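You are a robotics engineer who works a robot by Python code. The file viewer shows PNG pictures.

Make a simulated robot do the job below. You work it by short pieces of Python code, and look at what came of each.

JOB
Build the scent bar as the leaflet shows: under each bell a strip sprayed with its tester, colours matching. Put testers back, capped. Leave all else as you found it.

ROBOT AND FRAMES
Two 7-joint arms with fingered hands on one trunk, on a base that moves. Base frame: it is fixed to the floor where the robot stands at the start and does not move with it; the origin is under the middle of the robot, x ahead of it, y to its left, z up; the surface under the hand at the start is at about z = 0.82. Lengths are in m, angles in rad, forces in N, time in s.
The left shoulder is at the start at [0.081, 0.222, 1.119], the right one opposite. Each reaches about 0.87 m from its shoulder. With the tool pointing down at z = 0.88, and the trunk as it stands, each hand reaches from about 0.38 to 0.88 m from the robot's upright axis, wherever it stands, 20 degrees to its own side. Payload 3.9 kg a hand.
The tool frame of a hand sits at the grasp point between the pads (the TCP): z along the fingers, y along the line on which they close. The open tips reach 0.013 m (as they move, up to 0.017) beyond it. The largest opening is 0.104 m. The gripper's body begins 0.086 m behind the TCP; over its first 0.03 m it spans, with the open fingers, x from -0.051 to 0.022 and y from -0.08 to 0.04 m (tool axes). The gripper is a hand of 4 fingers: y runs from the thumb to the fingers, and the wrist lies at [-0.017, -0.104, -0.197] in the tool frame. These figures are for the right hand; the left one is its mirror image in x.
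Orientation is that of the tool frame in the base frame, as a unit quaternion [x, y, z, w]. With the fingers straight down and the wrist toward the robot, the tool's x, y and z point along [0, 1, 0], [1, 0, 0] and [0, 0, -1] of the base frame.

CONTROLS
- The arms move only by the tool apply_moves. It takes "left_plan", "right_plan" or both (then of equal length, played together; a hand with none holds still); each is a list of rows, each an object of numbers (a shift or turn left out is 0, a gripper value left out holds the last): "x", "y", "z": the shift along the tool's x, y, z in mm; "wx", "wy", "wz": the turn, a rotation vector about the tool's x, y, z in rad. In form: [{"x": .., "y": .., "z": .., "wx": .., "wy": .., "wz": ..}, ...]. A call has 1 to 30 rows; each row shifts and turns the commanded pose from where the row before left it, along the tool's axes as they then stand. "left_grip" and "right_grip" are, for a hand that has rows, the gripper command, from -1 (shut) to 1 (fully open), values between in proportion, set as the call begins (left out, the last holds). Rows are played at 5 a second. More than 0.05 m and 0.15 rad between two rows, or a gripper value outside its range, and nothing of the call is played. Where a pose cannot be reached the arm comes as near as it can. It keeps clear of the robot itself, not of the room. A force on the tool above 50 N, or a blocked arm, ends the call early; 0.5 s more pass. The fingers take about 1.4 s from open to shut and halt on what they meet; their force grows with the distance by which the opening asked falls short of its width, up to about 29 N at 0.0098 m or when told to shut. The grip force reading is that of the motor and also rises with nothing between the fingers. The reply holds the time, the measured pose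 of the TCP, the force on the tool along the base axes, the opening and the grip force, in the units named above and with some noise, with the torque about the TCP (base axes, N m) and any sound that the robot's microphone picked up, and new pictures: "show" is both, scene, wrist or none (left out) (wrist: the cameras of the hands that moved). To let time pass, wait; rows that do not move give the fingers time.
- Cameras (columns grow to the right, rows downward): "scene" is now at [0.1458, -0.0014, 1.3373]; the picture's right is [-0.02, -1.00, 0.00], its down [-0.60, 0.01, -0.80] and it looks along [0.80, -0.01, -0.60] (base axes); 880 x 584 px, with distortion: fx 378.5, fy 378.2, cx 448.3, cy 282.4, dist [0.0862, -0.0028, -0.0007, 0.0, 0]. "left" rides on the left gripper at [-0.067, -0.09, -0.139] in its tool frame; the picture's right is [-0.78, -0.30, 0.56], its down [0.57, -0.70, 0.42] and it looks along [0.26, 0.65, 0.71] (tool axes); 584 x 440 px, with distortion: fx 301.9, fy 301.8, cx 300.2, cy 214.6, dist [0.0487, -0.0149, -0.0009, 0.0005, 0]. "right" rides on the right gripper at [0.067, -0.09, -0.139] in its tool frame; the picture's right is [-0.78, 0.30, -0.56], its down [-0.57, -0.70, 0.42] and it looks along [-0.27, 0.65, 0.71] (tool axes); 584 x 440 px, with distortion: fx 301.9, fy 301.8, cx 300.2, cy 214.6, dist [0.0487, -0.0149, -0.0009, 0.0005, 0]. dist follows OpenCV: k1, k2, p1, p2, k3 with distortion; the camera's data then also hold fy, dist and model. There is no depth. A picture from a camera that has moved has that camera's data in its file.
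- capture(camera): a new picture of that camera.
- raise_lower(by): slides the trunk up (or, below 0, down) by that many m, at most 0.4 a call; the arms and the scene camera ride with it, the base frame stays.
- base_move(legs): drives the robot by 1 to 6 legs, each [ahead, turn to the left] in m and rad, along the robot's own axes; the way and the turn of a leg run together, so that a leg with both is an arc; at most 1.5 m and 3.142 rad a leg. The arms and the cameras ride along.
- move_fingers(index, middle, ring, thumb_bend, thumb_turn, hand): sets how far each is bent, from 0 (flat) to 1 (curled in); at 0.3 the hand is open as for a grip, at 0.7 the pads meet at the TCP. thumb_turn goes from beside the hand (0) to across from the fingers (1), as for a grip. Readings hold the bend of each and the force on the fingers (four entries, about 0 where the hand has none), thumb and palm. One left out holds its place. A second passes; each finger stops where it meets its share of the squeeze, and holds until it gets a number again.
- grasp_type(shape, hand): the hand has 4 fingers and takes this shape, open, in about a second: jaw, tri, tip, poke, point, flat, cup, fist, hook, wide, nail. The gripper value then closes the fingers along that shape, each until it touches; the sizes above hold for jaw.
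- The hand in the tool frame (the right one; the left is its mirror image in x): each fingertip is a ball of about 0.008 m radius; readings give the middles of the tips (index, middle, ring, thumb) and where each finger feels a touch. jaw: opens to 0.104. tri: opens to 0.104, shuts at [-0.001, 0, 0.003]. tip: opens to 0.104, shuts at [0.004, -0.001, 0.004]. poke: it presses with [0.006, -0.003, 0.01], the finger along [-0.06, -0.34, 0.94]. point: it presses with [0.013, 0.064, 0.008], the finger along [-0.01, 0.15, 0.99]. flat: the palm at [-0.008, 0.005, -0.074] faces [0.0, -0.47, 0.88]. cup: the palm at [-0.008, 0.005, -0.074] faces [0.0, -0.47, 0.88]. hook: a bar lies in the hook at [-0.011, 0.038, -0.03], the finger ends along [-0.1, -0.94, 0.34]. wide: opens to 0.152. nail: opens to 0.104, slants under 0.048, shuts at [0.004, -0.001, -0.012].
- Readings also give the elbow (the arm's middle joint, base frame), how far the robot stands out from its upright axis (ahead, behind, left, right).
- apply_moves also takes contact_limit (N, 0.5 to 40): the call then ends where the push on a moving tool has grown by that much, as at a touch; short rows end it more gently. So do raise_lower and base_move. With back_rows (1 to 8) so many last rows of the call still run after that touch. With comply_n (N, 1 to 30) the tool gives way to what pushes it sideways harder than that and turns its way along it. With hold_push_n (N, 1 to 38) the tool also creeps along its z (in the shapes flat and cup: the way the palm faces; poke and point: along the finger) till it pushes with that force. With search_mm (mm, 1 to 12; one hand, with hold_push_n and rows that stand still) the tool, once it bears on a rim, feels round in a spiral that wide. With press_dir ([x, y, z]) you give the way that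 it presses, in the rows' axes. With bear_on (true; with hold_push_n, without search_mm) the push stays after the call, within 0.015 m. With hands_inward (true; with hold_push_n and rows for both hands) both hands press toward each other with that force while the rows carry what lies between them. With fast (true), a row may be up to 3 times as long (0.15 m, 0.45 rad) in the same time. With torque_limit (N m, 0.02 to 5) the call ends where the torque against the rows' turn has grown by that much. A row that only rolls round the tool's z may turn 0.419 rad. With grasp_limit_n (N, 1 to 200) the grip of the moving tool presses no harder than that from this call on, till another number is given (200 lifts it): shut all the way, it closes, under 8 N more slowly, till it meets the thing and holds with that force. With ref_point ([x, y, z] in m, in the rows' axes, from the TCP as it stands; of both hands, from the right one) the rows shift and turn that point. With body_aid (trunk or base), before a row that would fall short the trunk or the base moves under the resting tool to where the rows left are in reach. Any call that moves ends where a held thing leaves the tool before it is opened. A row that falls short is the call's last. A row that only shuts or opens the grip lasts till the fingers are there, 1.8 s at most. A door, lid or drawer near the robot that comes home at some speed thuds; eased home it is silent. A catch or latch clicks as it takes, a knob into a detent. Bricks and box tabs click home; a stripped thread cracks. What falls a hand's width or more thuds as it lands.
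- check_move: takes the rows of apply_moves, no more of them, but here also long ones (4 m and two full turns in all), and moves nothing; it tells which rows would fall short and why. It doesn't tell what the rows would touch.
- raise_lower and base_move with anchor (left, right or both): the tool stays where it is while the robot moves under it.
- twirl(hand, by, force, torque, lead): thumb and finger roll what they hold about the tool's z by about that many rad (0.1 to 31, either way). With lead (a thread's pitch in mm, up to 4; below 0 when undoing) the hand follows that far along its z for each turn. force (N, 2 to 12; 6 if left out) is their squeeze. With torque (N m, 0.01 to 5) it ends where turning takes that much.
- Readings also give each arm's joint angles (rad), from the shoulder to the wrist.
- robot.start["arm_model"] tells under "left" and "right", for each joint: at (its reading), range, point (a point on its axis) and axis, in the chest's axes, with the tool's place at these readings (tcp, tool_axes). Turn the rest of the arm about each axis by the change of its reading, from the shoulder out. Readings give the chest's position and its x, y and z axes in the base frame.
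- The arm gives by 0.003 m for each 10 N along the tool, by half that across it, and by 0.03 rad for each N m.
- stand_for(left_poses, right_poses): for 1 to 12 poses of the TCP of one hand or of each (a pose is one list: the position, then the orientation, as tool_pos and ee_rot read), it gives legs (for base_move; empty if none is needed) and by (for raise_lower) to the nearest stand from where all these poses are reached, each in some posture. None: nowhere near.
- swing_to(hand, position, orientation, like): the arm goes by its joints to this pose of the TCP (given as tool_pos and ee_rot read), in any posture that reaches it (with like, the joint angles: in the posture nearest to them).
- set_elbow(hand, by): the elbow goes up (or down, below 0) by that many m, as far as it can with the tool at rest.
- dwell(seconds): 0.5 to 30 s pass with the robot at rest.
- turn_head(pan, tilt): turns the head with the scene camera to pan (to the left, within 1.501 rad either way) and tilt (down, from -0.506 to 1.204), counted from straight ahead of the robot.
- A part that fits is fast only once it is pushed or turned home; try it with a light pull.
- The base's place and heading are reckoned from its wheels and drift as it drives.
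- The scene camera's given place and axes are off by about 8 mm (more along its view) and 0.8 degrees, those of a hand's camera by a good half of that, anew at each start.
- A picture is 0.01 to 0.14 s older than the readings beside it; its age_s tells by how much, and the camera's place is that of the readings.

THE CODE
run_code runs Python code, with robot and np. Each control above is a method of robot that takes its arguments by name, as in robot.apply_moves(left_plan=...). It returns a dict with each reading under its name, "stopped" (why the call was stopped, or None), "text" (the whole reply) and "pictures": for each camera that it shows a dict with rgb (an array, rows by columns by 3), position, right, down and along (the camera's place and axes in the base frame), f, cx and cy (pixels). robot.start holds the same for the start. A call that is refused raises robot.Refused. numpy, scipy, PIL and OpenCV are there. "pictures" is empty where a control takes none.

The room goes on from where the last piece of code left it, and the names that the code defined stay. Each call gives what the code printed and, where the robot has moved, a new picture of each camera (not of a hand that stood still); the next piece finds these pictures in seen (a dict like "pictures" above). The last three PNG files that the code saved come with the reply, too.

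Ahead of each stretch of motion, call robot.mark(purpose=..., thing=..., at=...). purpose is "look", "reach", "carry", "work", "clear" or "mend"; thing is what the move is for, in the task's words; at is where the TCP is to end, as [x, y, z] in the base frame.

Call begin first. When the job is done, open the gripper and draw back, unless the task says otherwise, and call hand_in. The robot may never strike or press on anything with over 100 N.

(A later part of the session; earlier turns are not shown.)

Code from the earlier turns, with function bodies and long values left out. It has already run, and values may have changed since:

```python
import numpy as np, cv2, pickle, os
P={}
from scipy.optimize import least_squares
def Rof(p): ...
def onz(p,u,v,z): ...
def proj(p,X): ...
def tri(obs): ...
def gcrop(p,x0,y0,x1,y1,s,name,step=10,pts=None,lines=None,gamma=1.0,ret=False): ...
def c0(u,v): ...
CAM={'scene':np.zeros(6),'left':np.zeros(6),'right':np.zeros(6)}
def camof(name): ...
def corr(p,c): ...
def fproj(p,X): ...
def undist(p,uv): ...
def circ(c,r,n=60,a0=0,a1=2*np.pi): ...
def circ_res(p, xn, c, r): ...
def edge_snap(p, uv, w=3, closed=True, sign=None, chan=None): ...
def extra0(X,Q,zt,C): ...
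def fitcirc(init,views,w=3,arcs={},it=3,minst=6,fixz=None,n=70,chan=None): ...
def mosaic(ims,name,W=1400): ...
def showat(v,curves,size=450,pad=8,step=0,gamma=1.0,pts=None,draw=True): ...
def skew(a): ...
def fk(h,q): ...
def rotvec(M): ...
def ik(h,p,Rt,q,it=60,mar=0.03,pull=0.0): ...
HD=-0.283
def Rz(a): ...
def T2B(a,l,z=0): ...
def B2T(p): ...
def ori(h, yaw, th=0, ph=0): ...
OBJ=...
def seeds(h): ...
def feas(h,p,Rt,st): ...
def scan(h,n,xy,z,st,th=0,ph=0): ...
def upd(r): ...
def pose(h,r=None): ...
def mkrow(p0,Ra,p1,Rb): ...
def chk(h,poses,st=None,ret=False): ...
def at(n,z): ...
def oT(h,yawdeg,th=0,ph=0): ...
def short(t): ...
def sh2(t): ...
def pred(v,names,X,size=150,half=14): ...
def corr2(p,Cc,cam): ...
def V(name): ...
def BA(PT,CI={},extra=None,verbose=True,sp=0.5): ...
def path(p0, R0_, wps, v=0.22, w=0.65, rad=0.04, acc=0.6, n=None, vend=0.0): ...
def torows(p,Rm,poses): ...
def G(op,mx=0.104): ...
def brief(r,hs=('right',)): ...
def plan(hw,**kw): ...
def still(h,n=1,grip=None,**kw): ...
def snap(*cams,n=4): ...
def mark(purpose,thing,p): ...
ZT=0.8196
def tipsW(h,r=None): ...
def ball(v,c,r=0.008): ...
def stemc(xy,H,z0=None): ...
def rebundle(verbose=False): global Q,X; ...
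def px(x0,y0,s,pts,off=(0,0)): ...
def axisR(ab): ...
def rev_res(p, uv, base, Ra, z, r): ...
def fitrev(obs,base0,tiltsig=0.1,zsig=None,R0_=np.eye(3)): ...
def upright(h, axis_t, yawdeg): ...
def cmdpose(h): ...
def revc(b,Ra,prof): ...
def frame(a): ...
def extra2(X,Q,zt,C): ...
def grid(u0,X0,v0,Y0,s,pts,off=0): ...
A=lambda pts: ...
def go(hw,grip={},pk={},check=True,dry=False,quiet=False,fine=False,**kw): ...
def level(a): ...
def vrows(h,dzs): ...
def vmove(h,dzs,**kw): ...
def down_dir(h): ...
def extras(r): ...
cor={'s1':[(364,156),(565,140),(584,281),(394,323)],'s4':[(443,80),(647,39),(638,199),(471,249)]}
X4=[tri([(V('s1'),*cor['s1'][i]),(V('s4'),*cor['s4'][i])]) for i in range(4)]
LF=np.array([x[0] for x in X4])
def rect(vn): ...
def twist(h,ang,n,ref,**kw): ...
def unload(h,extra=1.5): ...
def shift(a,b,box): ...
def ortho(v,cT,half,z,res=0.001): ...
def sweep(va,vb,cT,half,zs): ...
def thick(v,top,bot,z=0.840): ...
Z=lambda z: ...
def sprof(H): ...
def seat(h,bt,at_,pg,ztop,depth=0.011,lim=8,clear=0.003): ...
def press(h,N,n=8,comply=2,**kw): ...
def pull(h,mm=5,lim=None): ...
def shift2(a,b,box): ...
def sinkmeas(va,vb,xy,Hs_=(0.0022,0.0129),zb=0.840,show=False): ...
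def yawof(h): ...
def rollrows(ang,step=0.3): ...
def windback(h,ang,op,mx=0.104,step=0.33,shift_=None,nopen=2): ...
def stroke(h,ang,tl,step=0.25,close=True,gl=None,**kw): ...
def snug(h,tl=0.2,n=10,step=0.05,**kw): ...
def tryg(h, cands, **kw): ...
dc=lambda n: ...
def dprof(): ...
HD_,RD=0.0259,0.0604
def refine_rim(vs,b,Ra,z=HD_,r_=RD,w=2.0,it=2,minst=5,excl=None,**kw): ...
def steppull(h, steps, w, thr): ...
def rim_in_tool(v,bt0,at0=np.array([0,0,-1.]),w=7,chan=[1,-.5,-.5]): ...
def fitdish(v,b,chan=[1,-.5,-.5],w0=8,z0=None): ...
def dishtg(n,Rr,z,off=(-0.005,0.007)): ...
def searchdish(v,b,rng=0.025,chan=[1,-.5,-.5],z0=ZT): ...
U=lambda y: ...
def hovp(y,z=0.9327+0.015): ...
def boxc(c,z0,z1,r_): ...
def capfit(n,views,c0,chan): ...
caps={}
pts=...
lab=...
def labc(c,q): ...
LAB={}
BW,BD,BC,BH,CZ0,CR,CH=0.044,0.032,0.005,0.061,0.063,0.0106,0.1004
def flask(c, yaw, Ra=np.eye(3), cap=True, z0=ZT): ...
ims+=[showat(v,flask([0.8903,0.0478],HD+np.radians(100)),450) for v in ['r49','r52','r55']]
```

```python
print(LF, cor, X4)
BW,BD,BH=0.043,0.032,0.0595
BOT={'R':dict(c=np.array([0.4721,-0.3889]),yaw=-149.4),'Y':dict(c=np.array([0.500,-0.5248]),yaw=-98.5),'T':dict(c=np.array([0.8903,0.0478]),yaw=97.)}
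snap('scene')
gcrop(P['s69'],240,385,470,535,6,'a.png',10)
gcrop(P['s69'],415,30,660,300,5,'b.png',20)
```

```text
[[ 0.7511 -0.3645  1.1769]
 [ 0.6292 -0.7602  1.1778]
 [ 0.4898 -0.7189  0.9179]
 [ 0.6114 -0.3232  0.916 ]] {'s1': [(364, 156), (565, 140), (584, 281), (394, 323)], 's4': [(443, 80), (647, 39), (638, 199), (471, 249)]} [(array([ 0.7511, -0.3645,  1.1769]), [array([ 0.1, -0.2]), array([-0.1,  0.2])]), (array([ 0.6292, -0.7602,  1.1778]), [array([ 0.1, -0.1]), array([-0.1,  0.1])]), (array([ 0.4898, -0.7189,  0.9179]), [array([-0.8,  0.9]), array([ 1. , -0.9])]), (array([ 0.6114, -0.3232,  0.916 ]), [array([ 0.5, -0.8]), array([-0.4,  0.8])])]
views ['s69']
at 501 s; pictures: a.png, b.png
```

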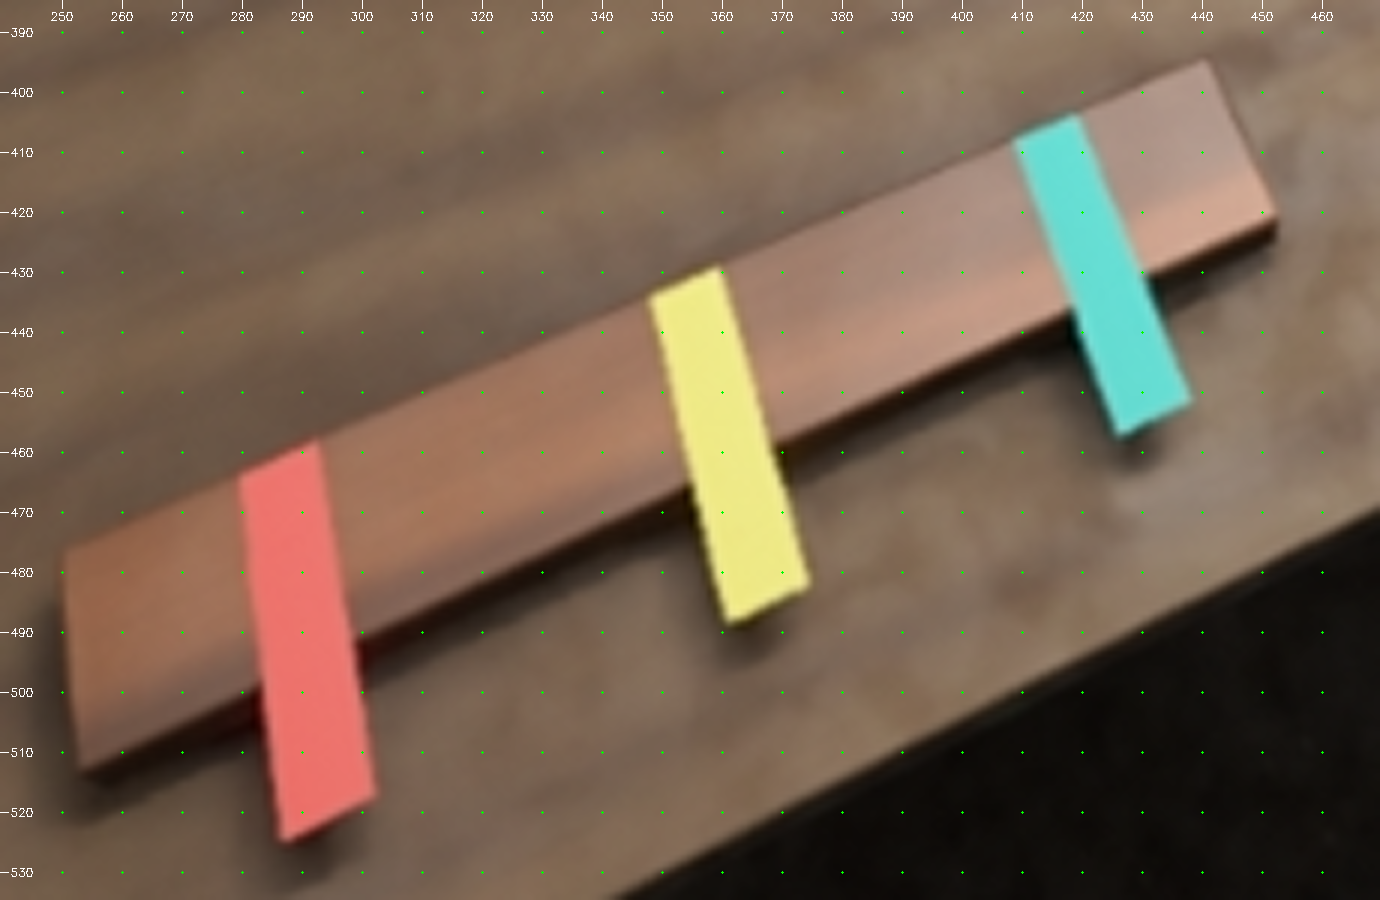

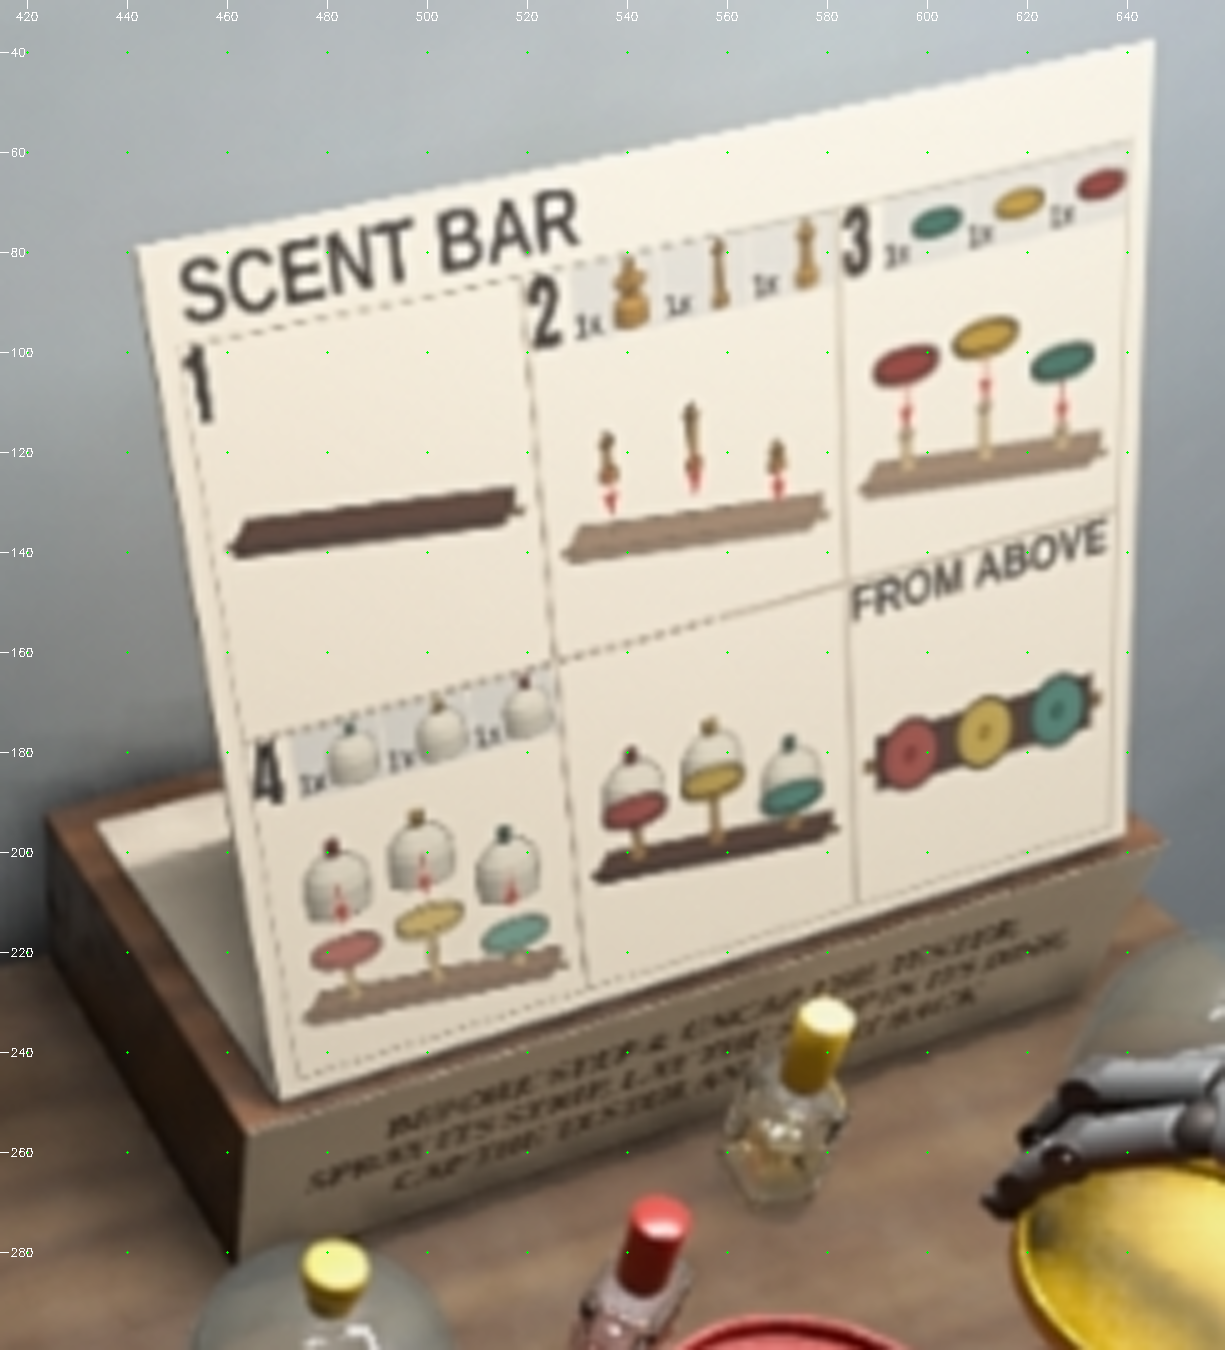

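```python
v=V('s69')
SC={'R':[(279.5,464),(292.5,458),(302.5,517),(286.7,525)],'Y':[(348,434.3),(359.6,429),(374.5,482),(361,488.7)],'T':[(408.5,408),(419.3,403.3),(438.3,451.3),(426,457.3)]}
for k,c in SC.items(): print(k,[np.round(B2T(onz(v,*q,0.841))[:2],4).tolist() for q in c])
print('rack',[np.round(B2T(onz(v,*q,0.840))[:2],4).tolist() for q in [(250.3,476.5),(441,394.5),(452.5,420),(253,512.5)]])
print('leaf',[B2T(x) for x in LF])
print('box foot',B2T(onz(v,462.5,282,ZT)),B2T(onz(v,424,222,ZT)), 'top',[B2T(onz(v,464,256,z)) for z in (0.88,0.89,0.90)],B2T(onz(v,648,198,0.895)))
# ---- clearance model (table frame)
def handpts(h,op=0.03,shape='tri'):
    S=[]
    def cap_(a,b,ra,rb,n=5):
        for t in np.linspace(0,1,n): S.append([*(np.array(a)*(1-t)+np.array(b)*t),ra*(1-t)+rb*t])
    y=op/2+0.008
    for i,(xk,xt) in enumerate([(0.012,0.008 if shape!='jaw' else 0.009),(-0.012,-0.011),(-0.037,-0.032)]):
        out=shape in('jaw','wide') or i==0 or (shape=='tri' and i==1)
        kn=(xk,0.02,-0.078)
        if out: mid=(xk,max(y*0.45+0.026,y-0.002),-0.04); tip=(xt,y,0.003)
        else: mid=(xk,0.031,-0.035); tip=(xk,0.003,-0.028)
        cap_(kn,mid,0.012,0.011); cap_(mid,tip,0.011,0.008)
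    mid=(0,-max(y*0.4+0.031,y-0.005),-0.045)
    cap_((0,-0.025,-0.085),mid,0.018,0.014); cap_(mid,(0,-y,0.002),0.014,0.008,6)
    for x in (-0.033,-0.014,0.004): cap_((x,0.015,-0.084),(x,-0.04,-0.112),0.017,0.018)
    cap_((-0.015,-0.055,-0.122),(-0.017,-0.105,-0.15),0.032,0.042,3); cap_((-0.017,-0.105,-0.15),(-0.017,-0.104,-0.197),0.042,0.05,3)
    cap_((0.02,-0.085,-0.135),(0.067,-0.095,-0.145),0.012,0.026,3)
    S=np.array(S)
    if h=='left': S[:,0]*=-1
    return S
def hw(h,p,Rm,op=0.03,shape='tri'):
    S=handpts(h,op,shape); X=(p+S[:,:3]@Rm.T)@Rz(-HD).T; return X,S[:,3]
def sd_cyl(X,c,r_,z0,z1):
    d=np.c_[np.linalg.norm(X[:,:2]-c[:2],axis=1)-r_,np.maximum(z0-X[:,2],X[:,2]-z1)]
    return np.linalg.norm(np.maximum(d,0),axis=1)+np.minimum(d.max(1),0)
def sd_box(X,lo,hi):
    d=np.maximum(np.array(lo)-X,X-np.array(hi)); return np.linalg.norm(np.maximum(d,0),axis=1)+np.minimum(d.max(1),0)
def sd_bell(X,c,z0=ZT):
    c=np.r_[c[:2],z0+0.03]
    return np.minimum.reduce([sd_cyl(X,c,0.054,z0,z0+0.03),np.where(X[:,2]>z0+0.03,np.linalg.norm(X-c,axis=1)-0.054,1),sd_cyl(X,c,0.013,z0+0.07,z0+0.104)])
def sd_leaf(X):
    o=np.array([0.677,-0.139,0.915]); u=np.array([0.146,0,0.262]); L=np.linalg.norm(u); u=u/L; n_=np.array([-u[2],0,u[0]])
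    Y=np.c_[(X-o)@u,X[:,1],(X-o)@n_]; return sd_box(Y,[0,-0.555,-0.01],[L,-0.139,0])
BELLZ={'T':ZT,'Y':ZT,'R':ZT}
def room(X,skip=()):
    D={'table':np.where(X[:,0]>0.30,X[:,2]-ZT,1),'wall':0.895-X[:,0],'leaf':sd_leaf(X),'box':sd_box(X,[0.668,-0.58,ZT],[0.895,-0.115,0.90]),
       'rack':sd_box(X,[0.40,0.02,ZT],[0.452,0.32,0.842]),'board':sd_box(X,[0.40,-0.61,ZT],[0.50,-0.155,0.84])}
    for k in 'TYR':
        D['bell'+k]=sd_bell(X,B2T(at('bell'+k,0)),BELLZ[k]); c=B2T(np.r_[BOT[k]['c'],0])
        D['bot'+k]=np.minimum(sd_cyl(X,c,0.025,ZT,0.88),sd_cyl(X,c,0.011,0.88,0.92))
    for k,n,z in (('R','peg1',0.895),('Y','peg2',0.92),('T','peg3',0.87)): D['dish'+k]=sd_cyl(X,B2T(at(n,0)),0.061,z+0.005,z+0.026)
    return {k:d for k,d in D.items() if k not in skip}
def clear(h,p,Rm,op=0.03,shape='tri',skip=(),n=4):
    X,r_=hw(h,p,Rm,op,shape); D={k:float((d-r_).min()) for k,d in room(X,skip).items()}
    return [(k,round(D[k]*1000)) for k in sorted(D,key=D.get)[:n]]
def hh(a,b):
    X,r1=hw(*a); Y,r2=hw(*b); d=np.linalg.norm(X[:,None]-Y[None],axis=2)-r1[:,None]-r2[None]; i,j=np.unravel_index(d.argmin(),d.shape); return round(d.min()*1000),int(i),int(j)
cT=np.r_[BOT['T']['c'],0.858]
for yaw,th,ph in [(97,45,0),(97,35,0),(97,45,-15),(97,45,-25),(97,55,-20),(-83,-30,0),(-83,-45,0),(7,45,15),(7,30,25)]:
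    Rl=oT('left',yaw,th,ph)
    print(yaw,th,ph,clear('left',cT,Rl,0.06,'tri',('botT',)),chk('left',[(cT-Rl[:,2]*0.1+[0,0,0.05],Rl),(cT,Rl)])[:170])
```

```text
R [[0.4528, 0.2799], [0.4532, 0.2618], [0.3725, 0.2604], [0.3724, 0.2805]]
Y [[0.4523, 0.1797], [0.4527, 0.1613], [0.3719, 0.1608], [0.3717, 0.1806]]
T [[0.4526, 0.0798], [0.4527, 0.0607], [0.3719, 0.0606], [0.3717, 0.0809]]
rack [[0.4539, 0.319], [0.4524, 0.0216], [0.4061, 0.0212], [0.4064, 0.3192]]
leaf [array([ 0.823 , -0.1402,  1.1769]), array([ 0.8164, -0.5543,  1.1778]), array([ 0.6711, -0.5535,  0.9179]), array([ 0.6773, -0.1396,  0.916 ])]
box foot [ 0.6755 -0.1254  0.8196] [ 0.8884 -0.1194  0.8196] top [array([ 0.6947, -0.1347,  0.88  ]), array([ 0.6864, -0.1302,  0.89  ]), array([ 0.6782, -0.1257,  0.9   ])] [ 0.6804 -0.5983  0.895 ]
97 45 0 [('table', 21), ('bellT', 27), ('wall', 39), ('bellY', 237)] every row is in reach
97 35 0 [('table', 22), ('wall', 40), ('bellT', 44), ('bellY', 259)] left hand would fall short: row 2 (row 2: the arm is stretched; short by 0.011 m and 0.0 rad; another posture of the arm reaches the last pose; with body_aid the robot lo
97 45 -15 [('table', 11), ('bellT', 28), ('wall', 40), ('rack', 248)] every row is in reach
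97 45 -25 [('table', 5), ('bellT', 28), ('wall', 40), ('rack', 251)] every row is in reach
97 55 -20 [('table', 7), ('bellT', 14), ('wall', 39), ('rack', 220)] every row is in reach
-83 -30 0 [('table', 24), ('wall', 24), ('bellT', 69), ('rack', 250)] every row is in reach
-83 -45 0 [('table', 23), ('wall', 31), ('bellT', 41), ('rack', 219)] every row is in reach
7 45 15 [('wall', 7), ('table', 19), ('bellT', 55), ('rack', 232)] every row is in reach
7 30 25 [('wall', 9), ('table', 13), ('bellT', 16), ('rack', 204)] every row is in reach
at 501 s; pictures: scene
```

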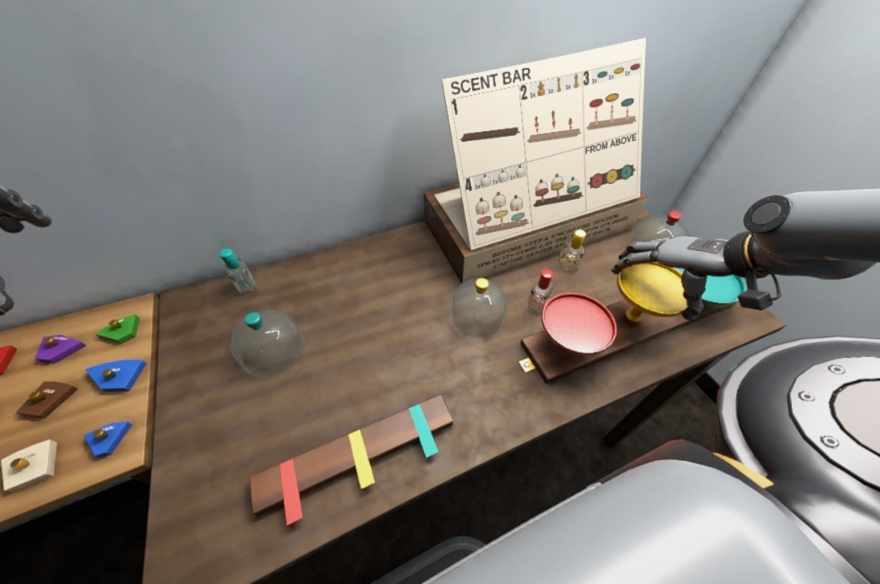

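```python
def short(t): return 'ok' if t.startswith('every') else t[t.find('(')+1:][:70]
for (a,l) in [(0.56,0.12),(0.54,0.16),(0.58,0.08)]:
  for yl in (-30,-15,0,20):
    for th in (47,):
        Rl=oT('left',yl,th); pl=T2B(a,l,0.856)
        Rp=oT('left',97,th)
        t=chk('left',[(cT+[0,0,0.1],Rp),(cT,Rp),(cT+[0,0,0.1],Rp),(T2B(0.7,0.12,0.96),oT('left',50,th)),(pl+[0,0,0.05],Rl),(pl,Rl)])
        print((a,l),yl,th,clear('left',pl,Rl,0.055,'tri',('botT',),3),short(t))
        print('     ',[(yr,hh(('left',pl,Rl,0.032,'tri'),('right',T2B(a,l,0.906),oT('right',yr),0.045,'tri'))[0]) for yr in (-60,-30,0,30,60,90)])
```

```text
(0.56, 0.12) -30 47 [('table', 18), ('bellT', 34), ('rack', 70)] ok
      [(-60, -11), (-30, -4), (0, -7), (30, -8), (60, -5), (90, 0)]
(0.56, 0.12) -15 47 [('table', 18), ('bellT', 38), ('rack', 66)] ok
      [(-60, -15), (-30, 2), (0, -5), (30, -6), (60, -6), (90, 0)]
(0.56, 0.12) 0 47 [('table', 18), ('bellT', 49), ('rack', 62)] ok
      [(-60, -7), (-30, -11), (0, -4), (30, -7), (60, -8), (90, -5)]
(0.56, 0.12) 20 47 [('table', 18), ('rack', 56), ('bellT', 66)] ok
      [(-60, 1), (-30, -13), (0, -1), (30, -3), (60, -6), (90, -7)]
(0.54, 0.16) -30 47 [('table', 18), ('bellT', 23), ('rack', 50)] ok
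      [(-60, -11), (-30, -4), (0, -7), (30, -8), (60, -5), (90, 0)]
(0.54, 0.16) -15 47 [('table', 18), ('bellT', 34), ('rack', 47)] ok
      [(-60, -15), (-30, 2), (0, -5), (30, -6), (60, -6), (90, 0)]
(0.54, 0.16) 0 47 [('table', 18), ('rack', 44), ('bellT', 47)] ok
      [(-60, -7), (-30, -11), (0, -4), (30, -7), (60, -8), (90, -5)]
(0.54, 0.16) 20 47 [('table', 18), ('rack', 41), ('bellT', 55)] ok
      [(-60, 1), (-30, -13), (0, -1), (30, -3), (60, -6), (90, -7)]
(0.58, 0.08) -30 47 [('table', 18), ('bellT', 49), ('rack', 89)] ok
      [(-60, -11), (-30, -4), (0, -7), (30, -8), (60, -5), (90, 0)]
(0.58, 0.08) -15 47 [('table', 18), ('bellT', 58), ('rack', 77)] ok
      [(-60, -15), (-30, 2), (0, -5), (30, -6), (60, -6), (90, 0)]
(0.58, 0.08) 0 47 [('table', 18), ('bellT', 63), ('rack', 64)] ok
      [(-60, -7), (-30, -11), (0, -4), (30, -7), (60, -8), (90, -5)]
(0.58, 0.08) 20 47 [('table', 18), ('rack', 59), ('bellT', 81)] ok
      [(-60, 1), (-30, -13), (0, -1), (30, -3), (60, -6), (90, -7)]
at 501 s; pictures: scene
```

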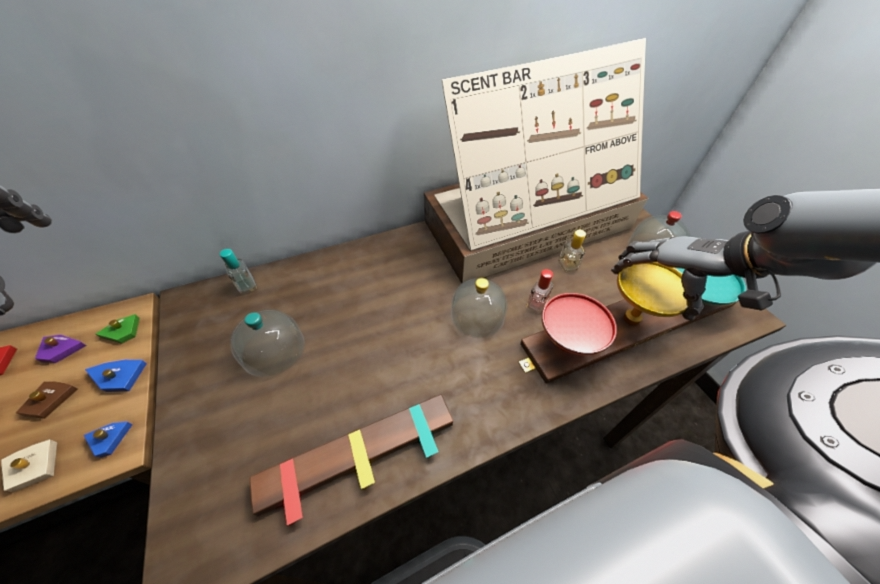

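```python
a,l=0.57,0.11
for th in (47,52,58,65):
  for zl in (0.849,0.855):
    Rl=oT('left',0,th); pl=T2B(a,l,zl)
    print(th,zl,clear('left',pl,Rl,0.055,'tri',('botT',),1),[((yr,tr),hh(('left',pl,Rl,0.032,'tri'),('right',T2B(a,l,0.908),oT('right',yr,tr),0.045,'tri'))[0]) for yr in (-20,0,20) for tr in (0,15,30)])
for th in (50,52,55,58):
    for zl in (0.849,0.855):
        Rl=oT('left',97,th); c=np.r_[cT[:2],zl]
        print('pick',th,zl,clear('left',c,Rl,0.055,'tri',('botT',)),short(chk('left',[(c+[0,0,0.1],Rl),(c,Rl)])))
```

```text
47 0.849 [('table', 11)] [((-20, 0), 6), ((-20, 15), 13), ((-20, 30), 13), ((0, 0), 5), ((0, 15), 6), ((0, 30), 7), ((20, 0), -1), ((20, 15), 0), ((20, 30), 1)]
47 0.855 [('table', 17)] [((-20, 0), 1), ((-20, 15), 10), ((-20, 30), 10), ((0, 0), -1), ((0, 15), 2), ((0, 30), 4), ((20, 0), -5), ((20, 15), -4), ((20, 30), -2)]
52 0.849 [('table', 9)] [((-20, 0), 16), ((-20, 15), 17), ((-20, 30), 17), ((0, 0), 9), ((0, 15), 10), ((0, 30), 12), ((20, 0), 3), ((20, 15), 4), ((20, 30), 6)]
52 0.855 [('table', 15)] [((-20, 0), 12), ((-20, 15), 13), ((-20, 30), 14), ((0, 0), 4), ((0, 15), 6), ((0, 30), 7), ((20, 0), -1), ((20, 15), 0), ((20, 30), 2)]
58 0.849 [('table', 5)] [((-20, 0), 20), ((-20, 15), 21), ((-20, 30), 23), ((0, 0), 13), ((0, 15), 14), ((0, 30), 16), ((20, 0), 8), ((20, 15), 9), ((20, 30), 11)]
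58 0.855 [('table', 11)] [((-20, 0), 15), ((-20, 15), 17), ((-20, 30), 18), ((0, 0), 9), ((0, 15), 10), ((0, 30), 12), ((20, 0), 4), ((20, 15), 5), ((20, 30), 7)]
65 0.849 [('table', 0)] [((-20, 0), 24), ((-20, 15), 25), ((-20, 30), 27), ((0, 0), 18), ((0, 15), 19), ((0, 30), 21), ((20, 0), 14), ((20, 15), 15), ((20, 30), 16)]
65 0.855 [('table', 6)] [((-20, 0), 19), ((-20, 15), 20), ((-20, 30), 22), ((0, 0), 13), ((0, 15), 15), ((0, 30), 17), ((20, 0), 9), ((20, 15), 11), ((20, 30), 11)]
pick 50 0.849 [('table', 11), ('bellT', 15), ('wall', 40), ('rack', 220)] row 2: joint 7 at its end (1 is at the shoulder); short by 0.01 m and 
pick 50 0.855 [('table', 17), ('bellT', 18), ('wall', 40), ('rack', 223)] row 2: joint 7 at its end (1 is at the shoulder); short by 0.007 m and
pick 52 0.849 [('table', 9), ('bellT', 12), ('wall', 40), ('rack', 214)] row 2: joint 7 at its end (1 is at the shoulder); short by 0.019 m and
pick 52 0.855 [('bellT', 15), ('table', 15), ('wall', 40), ('rack', 217)] row 2: joint 7 at its end (1 is at the shoulder); short by 0.011 m and
pick 55 0.849 [('table', 7), ('bellT', 8), ('wall', 40), ('rack', 205)] row 2: joint 7 at its end (1 is at the shoulder); short by 0.03 m and 
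pick 55 0.855 [('bellT', 11), ('table', 13), ('wall', 40), ('rack', 208)] row 2: joint 7 at its end (1 is at the shoulder); short by 0.022 m and
pick 58 0.849 [('bellT', 5), ('table', 5), ('wall', 39), ('rack', 197)] row 2: joint 7 at its end (1 is at the shoulder); short by 0.043 m and
pick 58 0.855 [('bellT', 7), ('table', 11), ('wall', 39), ('rack', 200)] row 2: joint 7 at its end (1 is at the shoulder); short by 0.039 m and
at 501 s; pictures: scene
```

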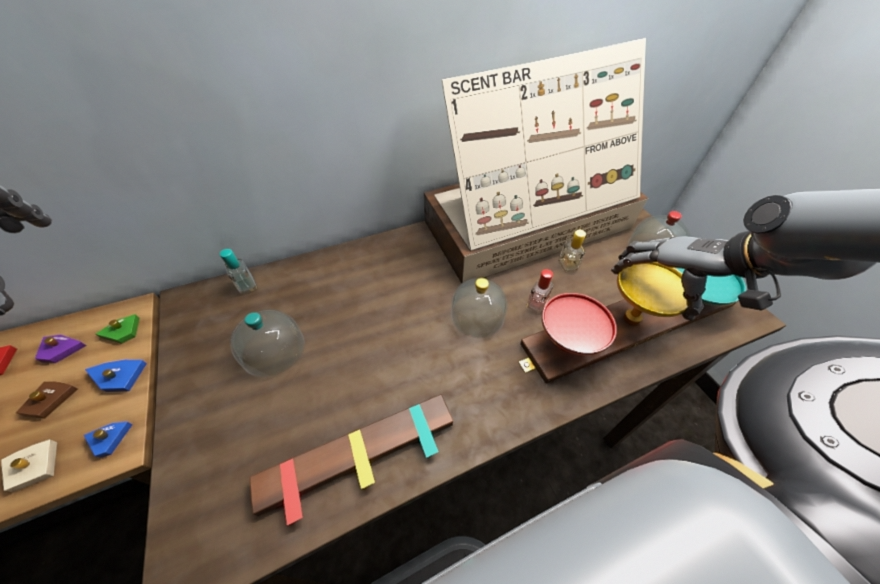

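```python
def pclear(h,wps,op,shape,skip=(),pk={},org=None):
    ps=path(*(org or pose(h)),wps,**{**pk,'n':40}); D={}
    for p,Rm in ps:
        for k,d in clear(h,p,Rm,op,shape,skip,20): D[k]=min(D.get(k,999),d)
    return sorted(D.items(),key=lambda x:x[1])[:4]
THL=47
RpT=oT('left',97,THL); cT=np.r_[BOT['T']['c'],0.852]+T2B(-0.002,0,0)
pre=cT-RpT[:,2]*0.075+[0,0,0.012]
wl=[(pre+T2B(-0.05,0.02,0.10),oT('left',80,40)),(pre,RpT)]
print(pclear('left',wl,0.104,'tri'))
p,Rm=pose('right')
mark('clear','yellow dish',p+[0,0,0.07])
r=still('right',2,grip=G(0.148,0.152))
r=go({'right':[(p+[0,0,0.07],Rm)]},pk=dict(v=0.12))
r=upd(robot.grasp_type(shape='tri',hand='left')); brief(r,['left'])
go({'left':wl},dry=True)
snap('scene','right')
```

```text
[('bellT', 17), ('botT', 58), ('table', 77), ('wall', 93)]
right T [ 0.4417 -0.375   0.9356] B [ 0.3194 -0.4834  0.9356] F [0.0, 0.6, 0.0] M [-0.02, 0.01, -0.01] op 0.1463 gf 0.0 ff [0.0, 0.0, 0.1, 0.1, 0.0, 0.0]
   q [1.241, 2.267, -1.96, 2.082, 2.285, -0.291, -0.845] elbowT [ 0.0976 -0.3196  1.3681] z [ 0.0137 -0.0398 -0.9991] tips [[0.0149, 0.0806, -0.0118], [-0.0108, 0.0819, -0.0112], [-0.0368, 0.081, -0.0156], [0.0004, -0.081, -0.0129]]
t 503.6 stopped None chest z 1.2591 {'left_mean force': [0.01, -0.05, 0.15], 'right_mean force': [-0.06, 0.0, -0.19], "right joints allow a turn about the tool's z of": [0.0, -2.967]}
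5 rows
right T [ 0.4406 -0.3713  1.0053] B [ 0.3194 -0.4796  1.0053] F [-0.2, -0.3, 0.7] M [0.02, -0.02, 0.01] op 0.1463 gf 0.1 ff [0.0, 0.0, 0.0, 0.0, 0.0, 0.0]
   q [1.203, 2.428, -1.761, 2.175, 2.227, -0.452, -0.717] elbowT [ 0.0636 -0.2933  1.3867] z [ 0.0151 -0.0412 -0.999 ] tips [[0.0149, 0.0806, -0.0118], [-0.0108, 0.0819, -0.0112], [-0.0368, 0.081, -0.0156], [-0.0001, -0.0812, -0.0121]]
t 505.1 stopped None chest z 1.2591 {"right joints allow a turn about the tool's z of": [0.175, -2.967]}
left T [0.6386 0.4045 1.151 ] B [0.7262 0.2101 1.151 ] F [-0.3, 0.1, 0.1] M [-0.02, 0.02, 0.01] op 0.1037 gf 0.0 ff [0.0, 0.0, 0.0, 0.0, 0.0, 0.0]
   q [0.572, 0.429, -0.051, 2.166, 0.403, -2.014, 0.431] elbowT [0.3503 0.4853 1.0578] z [ 0.  0. -1.] tips [[-0.0121, 0.0588, 0.0026], [0.0118, 0.06, 0.0036], [0.03, -0.0082, -0.0477], [0.0, -0.0596, 0.001]]
t 506.0 stopped None chest z 1.2591 {}
DRY 17 every row is in reach
views ['s70', 'r70']
at 506 s; pictures: scene, right
```

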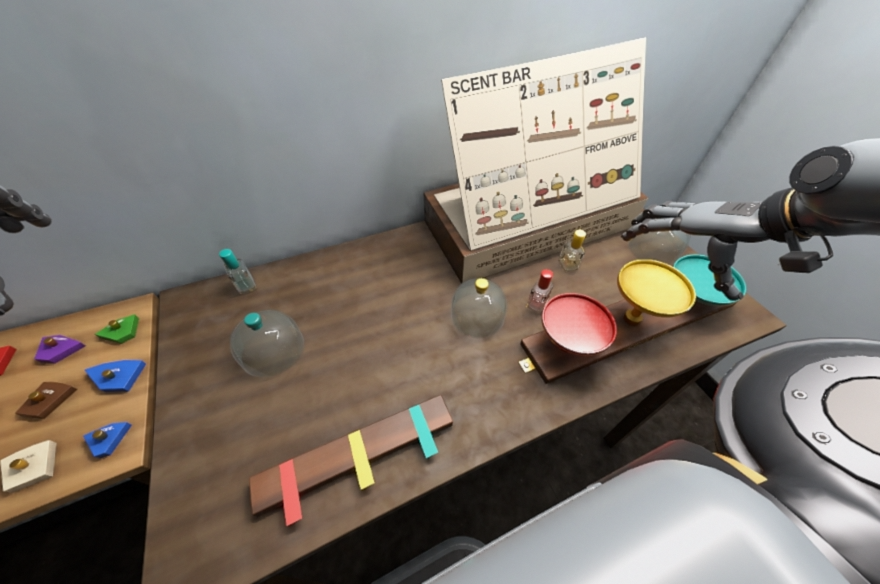

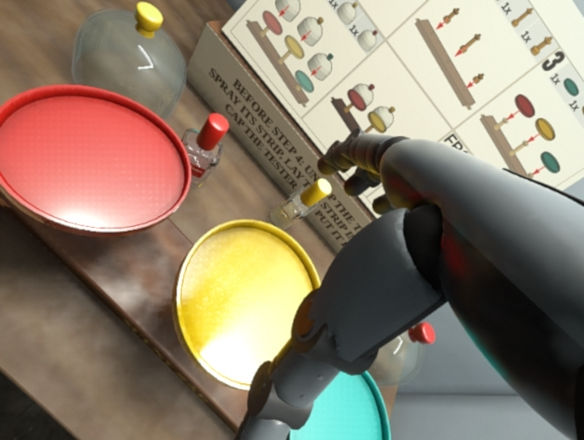

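```python
DISH={}
for k,n,z,vs_ in (('R','peg1',0.895,['r70','s70','r67']),('Y','peg2',0.92,['r70','s70']),('T','peg3',0.87,['r70','s49','r67'])):
    print(k); b,Ra,ob=refine_rim(vs_,at(n,z),np.eye(3),w=3,it=2); DISH[k]=b
pre=cT-RpT[:,2]*0.055+[0,0,0.035]
wl=[(pre+T2B(-0.05,0.02,0.09),oT('left',80,40)),(pre,RpT)]
print(pclear('left',wl,0.07,'tri'),pclear('left',[(cT,RpT)],0.066,'tri',('botT',),org=(pre,RpT)))
mark('reach','teal tester',pre)
r=go({'left':wl},grip={'left':G(0.066)})
snap('scene','left')
ims=[showat('l71',flask(BOT['T']['c'],HD+np.radians(97)),700,pad=30)]
mosaic(ims,'a.png')
```

```text
R
base [ 0.3673 -0.3463  0.8945] axis [ 0.0261 -0.0142  0.9996] rms px 0.94 sd [0.0002 0.0001 0.0002 0.0026 0.0022]
base [ 0.3683 -0.3457  0.8933] axis [ 0.0222 -0.0245  0.9995] rms px 1.0 sd [0.0002 0.0001 0.0002 0.0021 0.0023]
Y
base [ 0.3256 -0.4912  0.9203] axis [0.0141 0.0075 0.9999] rms px 0.99 sd [0.0002 0.0002 0.0003 0.0039 0.0038]
base [ 0.3258 -0.4913  0.9202] axis [0.0151 0.0108 0.9998] rms px 0.83 sd [0.0002 0.0002 0.0003 0.0038 0.0037]
T
Traceback (most recent call last):
  File "code24", line 15, in fitrev
    s=least_squares(f,np.r_[base0,0,0],x_scale=0.01,loss='soft_l1')
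  File "code24", line 12, in f
    r=[rev_res(V(v),uv,x[:3],R0_@axisR(x[3:]),z,rr)/0.4 for v,uv,z,rr in obs]+[x[3:]/tiltsig]
       ~~~~~~~^^^^^^^^^^^^^^^^^^^^^^^^^^^^^^^^^^^^^
  File "code24", line 7, in rev_res
    xn=undist(p,uv)
  File "code6", line 13, in undist
    x=cv2.undistortPointsIter(np.array(uv,float).reshape(-1,1,2),Kof(p),np.array(p['dist'],float),None,None,(3,50,1e-9))[:,0]
      ~~~~~~~~~~~~~~~~~~~~~~~^^^^^^^^^^^^^^^^^^^^^^^^^^^^^^^^^^^^^^^^^^^^^^^^^^^^^^^^^^^^^^^^^^^^^^^^^^^^^^^^^^^^^^^^^^^
cv2.error: OpenCV(4.12.0) /io/opencv/modules/calib3d/src/undistort.dispatch.cpp:347: error: (-215:Assertion failed) CV_IS_MAT(_src) && CV_IS_MAT(_dst) && (_src->rows == 1 || _src->cols == 1) && (_dst->rows == 1 || _dst->cols == 1) && _src->cols + _src->rows - 1 == _dst->rows + _dst->cols - 1 && (CV_MAT_TYPE(_src->type) == CV_32FC2 || CV_MAT_TYPE(_src->type) == CV_64FC2) && (CV_MAT_TYPE(_dst->type) == CV_32FC2 || CV_MAT_TYPE(_dst->type) == CV_64FC2) in function 'cvUndistortPointsInternal'
at 506 s; pictures: none, as the robot has not moved
```

```python
bT,RaT,ob=refine_rim(['r70','s49'],at('peg3',0.87),np.eye(3),w=3,it=2)
ims=[showat(v,[at(n,z)+circ([0,0,HD_],RD,160)],440,pad=10) for v,n,z in (('r70','peg1',0.895),('r70','peg2',0.92),('s49','peg3',0.87),('s70','peg1',0.895),('s70','peg2',0.92))]
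mosaic(ims,'b.png')
pre=cT-RpT[:,2]*0.055+[0,0,0.035]
wl=[(pre+T2B(-0.05,0.02,0.09),oT('left',80,40)),(pre,RpT)]
print(pclear('left',wl,0.07,'tri'),pclear('left',[(cT,RpT)],0.066,'tri',('botT',),org=(pre,RpT)))
mark('reach','teal tester',pre)
r=go({'left':wl},grip={'left':G(0.066)})
nm=snap('scene','left')
ims=[showat(nm[1],flask(BOT['T']['c'],HD+np.radians(97)),700,pad=30)]
mosaic(ims,'a.png')
```

```text
Traceback (most recent call last):
  File "code24", line 15, in fitrev
    s=least_squares(f,np.r_[base0,0,0],x_scale=0.01,loss='soft_l1')
  File "code24", line 12, in f
    r=[rev_res(V(v),uv,x[:3],R0_@axisR(x[3:]),z,rr)/0.4 for v,uv,z,rr in obs]+[x[3:]/tiltsig]
       ~~~~~~~^^^^^^^^^^^^^^^^^^^^^^^^^^^^^^^^^^^^^
  File "code24", line 7, in rev_res
    xn=undist(p,uv)
  File "code6", line 13, in undist
    x=cv2.undistortPointsIter(np.array(uv,float).reshape(-1,1,2),Kof(p),np.array(p['dist'],float),None,None,(3,50,1e-9))[:,0]
      ~~~~~~~~~~~~~~~~~~~~~~~^^^^^^^^^^^^^^^^^^^^^^^^^^^^^^^^^^^^^^^^^^^^^^^^^^^^^^^^^^^^^^^^^^^^^^^^^^^^^^^^^^^^^^^^^^^
cv2.error: OpenCV(4.12.0) /io/opencv/modules/calib3d/src/undistort.dispatch.cpp:347: error: (-215:Assertion failed) CV_IS_MAT(_src) && CV_IS_MAT(_dst) && (_src->rows == 1 || _src->cols == 1) && (_dst->rows == 1 || _dst->cols == 1) && _src->cols + _src->rows - 1 == _dst->rows + _dst->cols - 1 && (CV_MAT_TYPE(_src->type) == CV_32FC2 || CV_MAT_TYPE(_src->type) == CV_64FC2) && (CV_MAT_TYPE(_dst->type) == CV_32FC2 || CV_MAT_TYPE(_dst->type) == CV_64FC2) in function 'cvUndistortPointsInternal'
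at 506 s; pictures: none, as the robot has not moved
```

```python
ims=[showat(v,[at(n,z)+circ([0,0,HD_],RD,160)],440,pad=10) for v,n,z in (('r70','peg1',0.895),('r70','peg2',0.92),('s49','peg3',0.87),('s70','peg1',0.895),('s70','peg2',0.92))]
mosaic(ims,'b.png')
pre=cT-RpT[:,2]*0.055+[0,0,0.035]
wl=[(pre+T2B(-0.05,0.02,0.09),oT('left',80,40)),(pre,RpT)]
c1=pclear('left',wl,0.07,'tri'); print(c1,pclear('left',[(cT,RpT)],0.066,'tri',('botT',),org=(pre,RpT)))
assert c1[0][1]>15
mark('reach','teal tester',pre)
r=go({'left':wl},grip={'left':G(0.066)})
nm=snap('scene','left')
ims=[showat(nm[1],flask(BOT['T']['c'],HD+np.radians(97)),700,pad=30)]
mosaic(ims,'a.png')
```

```text
[('bellT', 32), ('botT', 37), ('wall', 81), ('table', 87)] [('table', 14), ('bellT', 19), ('wall', 41), ('rack', 229)]
17 rows
left T [0.8001 0.2905 0.9249] B [0.8494 0.0555 0.9249] F [0.2, 0.3, -0.2] M [-0.03, 0.02, -0.01] op 0.0652 gf 0.1 ff [0.1, 0.1, 0.0, 0.0, 0.1, 0.0]
   q [0.691, 0.026, -0.654, 0.984, -0.539, -1.564, 2.721] elbowT [0.3674 0.3517 1.0471] z [ 0.724  -0.1212 -0.6791] tips [[-0.01, 0.0403, 0.0037], [0.0117, 0.0402, 0.0038], [0.0304, -0.0067, -0.0538], [0.0, -0.0423, 0.003]]
t 510.0 stopped None chest z 1.2572 {"left joints allow a turn about the tool's z of": [6.283, -0.698]}
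views ['s71', 'l71']
at 510 s; pictures: scene, left, b.png, a.png
```

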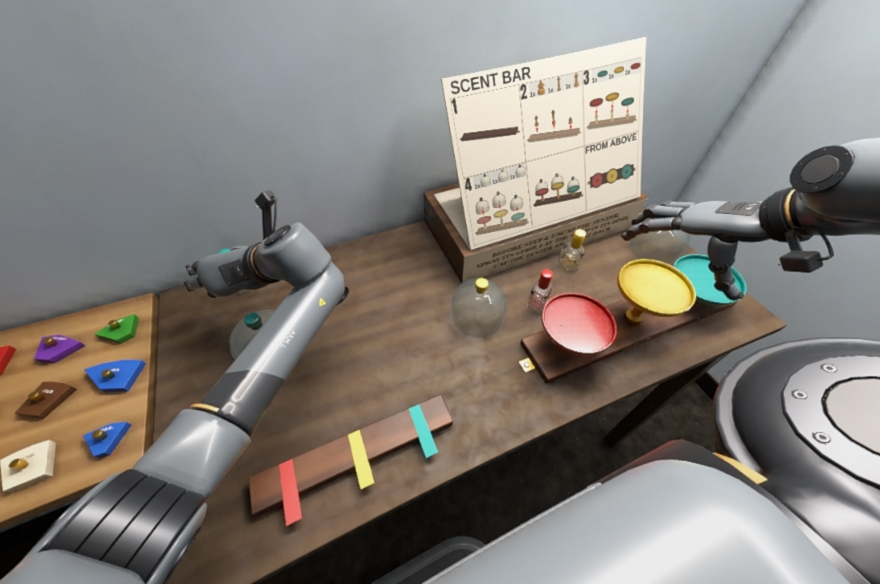

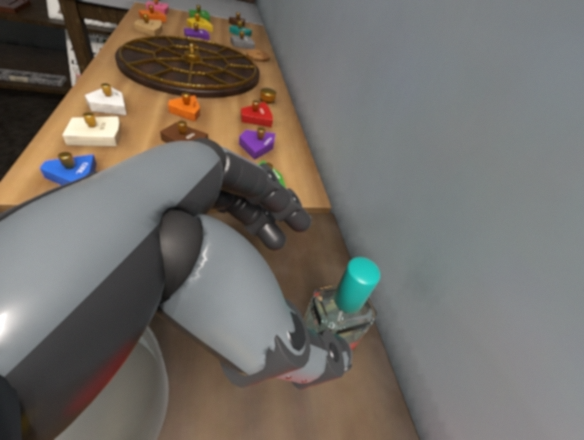

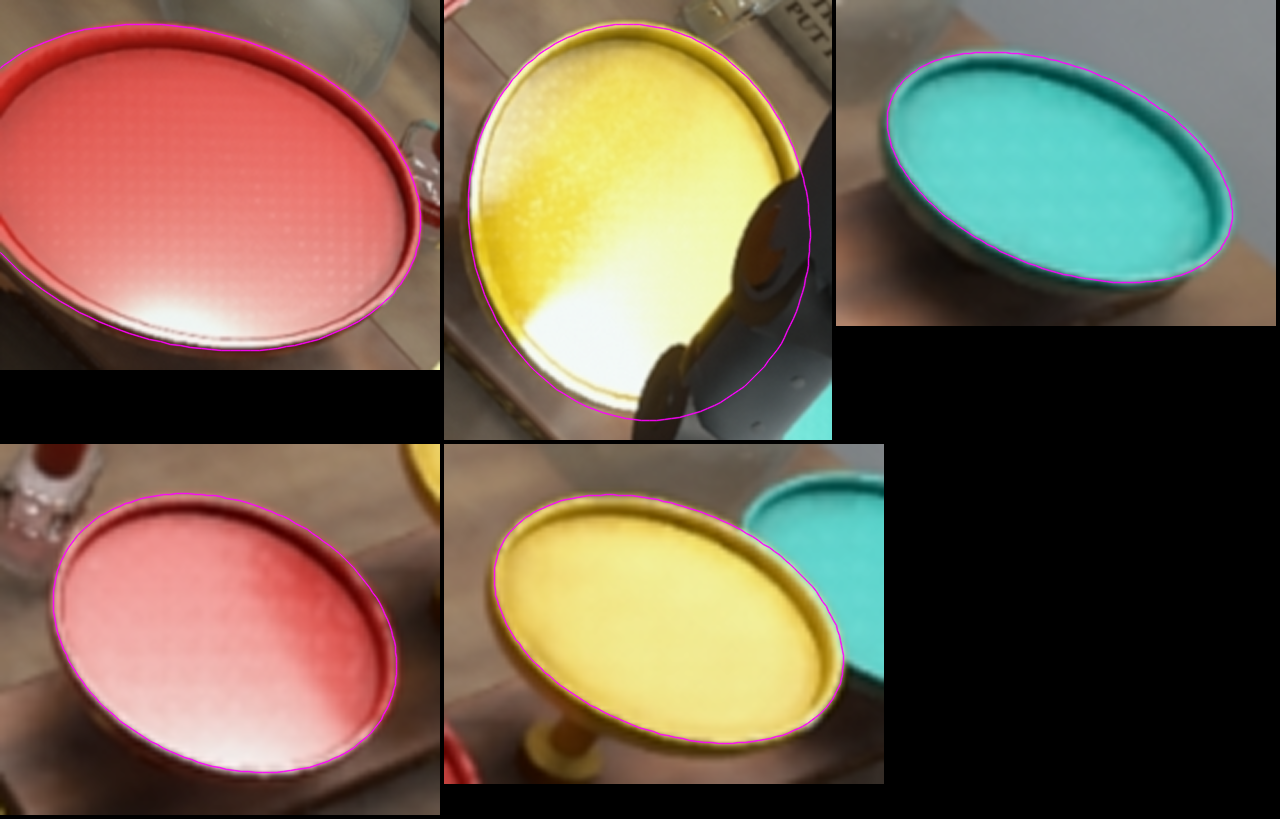

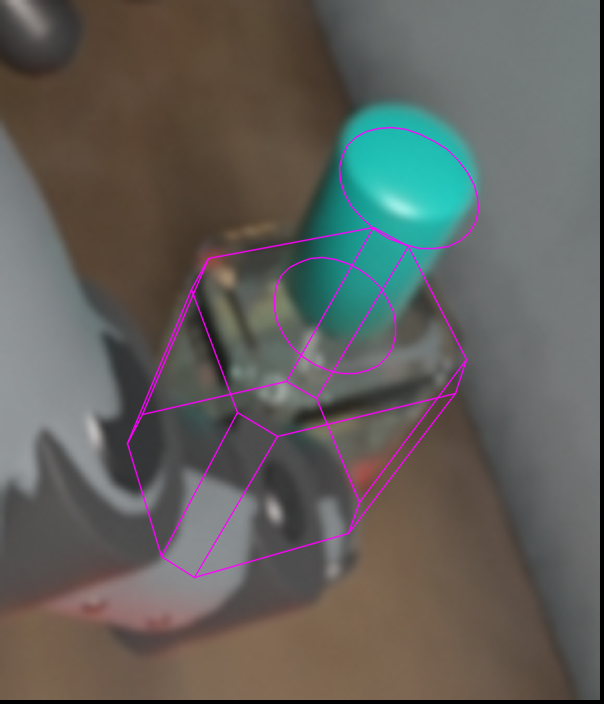

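```python
print(CAM)
tw=tipsW('left')
def ballc(q,c,r_=0.008):
    d=c-q['position']; d/=np.linalg.norm(d); return c+circ([0,0,0],r_,40)@frame(d).T
ims=[]
for q in (V('l71'),P['l71']):
    ims.append(showat(q,[ballc(q,t) for t in tw[:2]],600,pad=20,step=10))
    print(B2T(onz(q,364,270.5,0.920)),'expected',B2T(np.r_[BOT['T']['c'],0.92]))
mosaic(ims,'a.png')
```

```text
{'scene': array([ 0.0031, -0.0015, -0.0027, -0.0093,  0.0176, -0.0079]), 'left': array([-0.0026, -0.0007,  0.0041,  0.004 ,  0.0066,  0.0016]), 'right': array([ 0.0027,  0.0017,  0.0022, -0.0003, -0.0006,  0.0012]), 'old': array([-0.0048,  0.001 , -0.    , -0.    ,  0.0001,  0.0011])}
[0.8433 0.2986 0.92  ] expected [0.8415 0.2945 0.92  ]
[0.8447 0.2959 0.92  ] expected [0.8415 0.2945 0.92  ]
at 510 s; pictures: a.png
```

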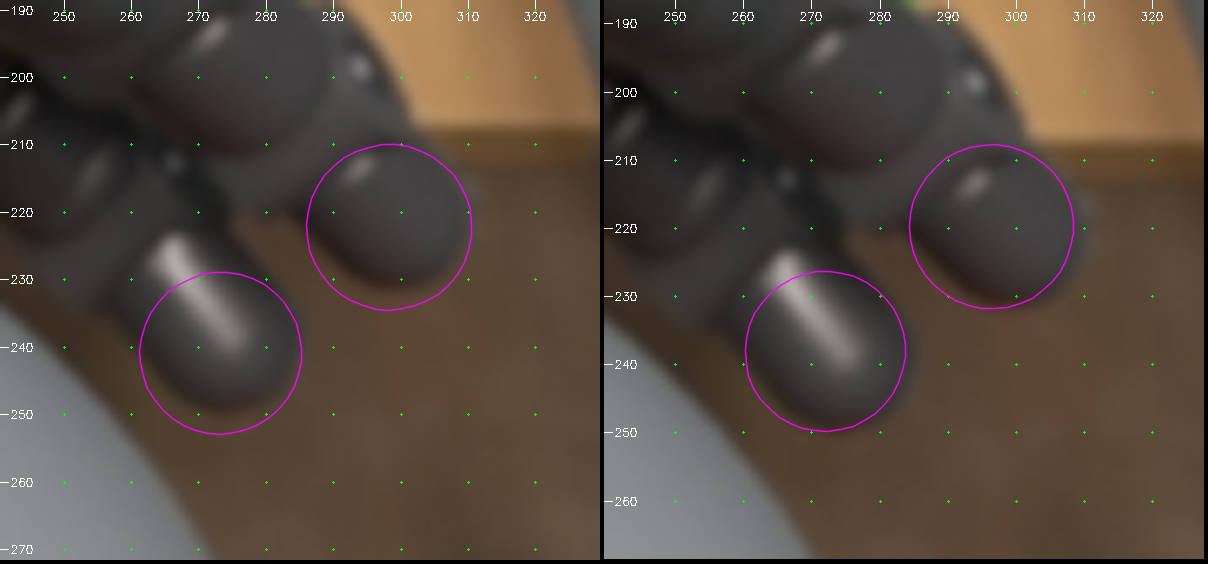

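```python
cT=T2B(0.8405,0.2962,0.852)
for th in (47,46,45,44):
    RpT=oT('left',97,th)
    t=chk('left',[(cT-RpT[:,2]*0.03+[0,0,0.012],RpT),(cT,RpT)]); print(th,short(t))
    if t.startswith('every'): break
THL=th
mark('reach','teal tester',cT)
r=go({'left':[(cT-RpT[:,2]*0.025+[0,0,0.010],RpT),(cT,RpT)]},pk=dict(v=0.07,rad=0.015))
nm=snap('scene','left')
mosaic([showat(nm[1],flask(T2B(0.8433,0.2986)[:2],HD+np.radians(97)),700,pad=30)],'a.png')
```

```text
47 ok
7 rows
left T [0.8398 0.2959 0.8522] B [0.889  0.0496 0.8522] F [0.7, -0.3, -0.1] M [0.03, 0.03, 0.03] op 0.0652 gf 0.0 ff [0.0, 0.1, 0.0, 0.1, 0.0, 0.0]
   q [0.983, -0.117, -0.916, 0.244, -0.239, -1.208, 3.009] elbowT [0.397  0.2893 1.1051] z [ 0.724  -0.1202 -0.6793] tips [[-0.01, 0.0403, 0.0037], [0.0117, 0.0402, 0.0038], [0.0304, -0.0067, -0.0538], [0.0, -0.0423, 0.003]]
t 511.8 stopped None chest z 1.2594 {"left joints allow a turn about the tool's z of": [2.967, 0.0]}
views ['s72', 'l72']
at 512 s; pictures: scene, left, a.png
```

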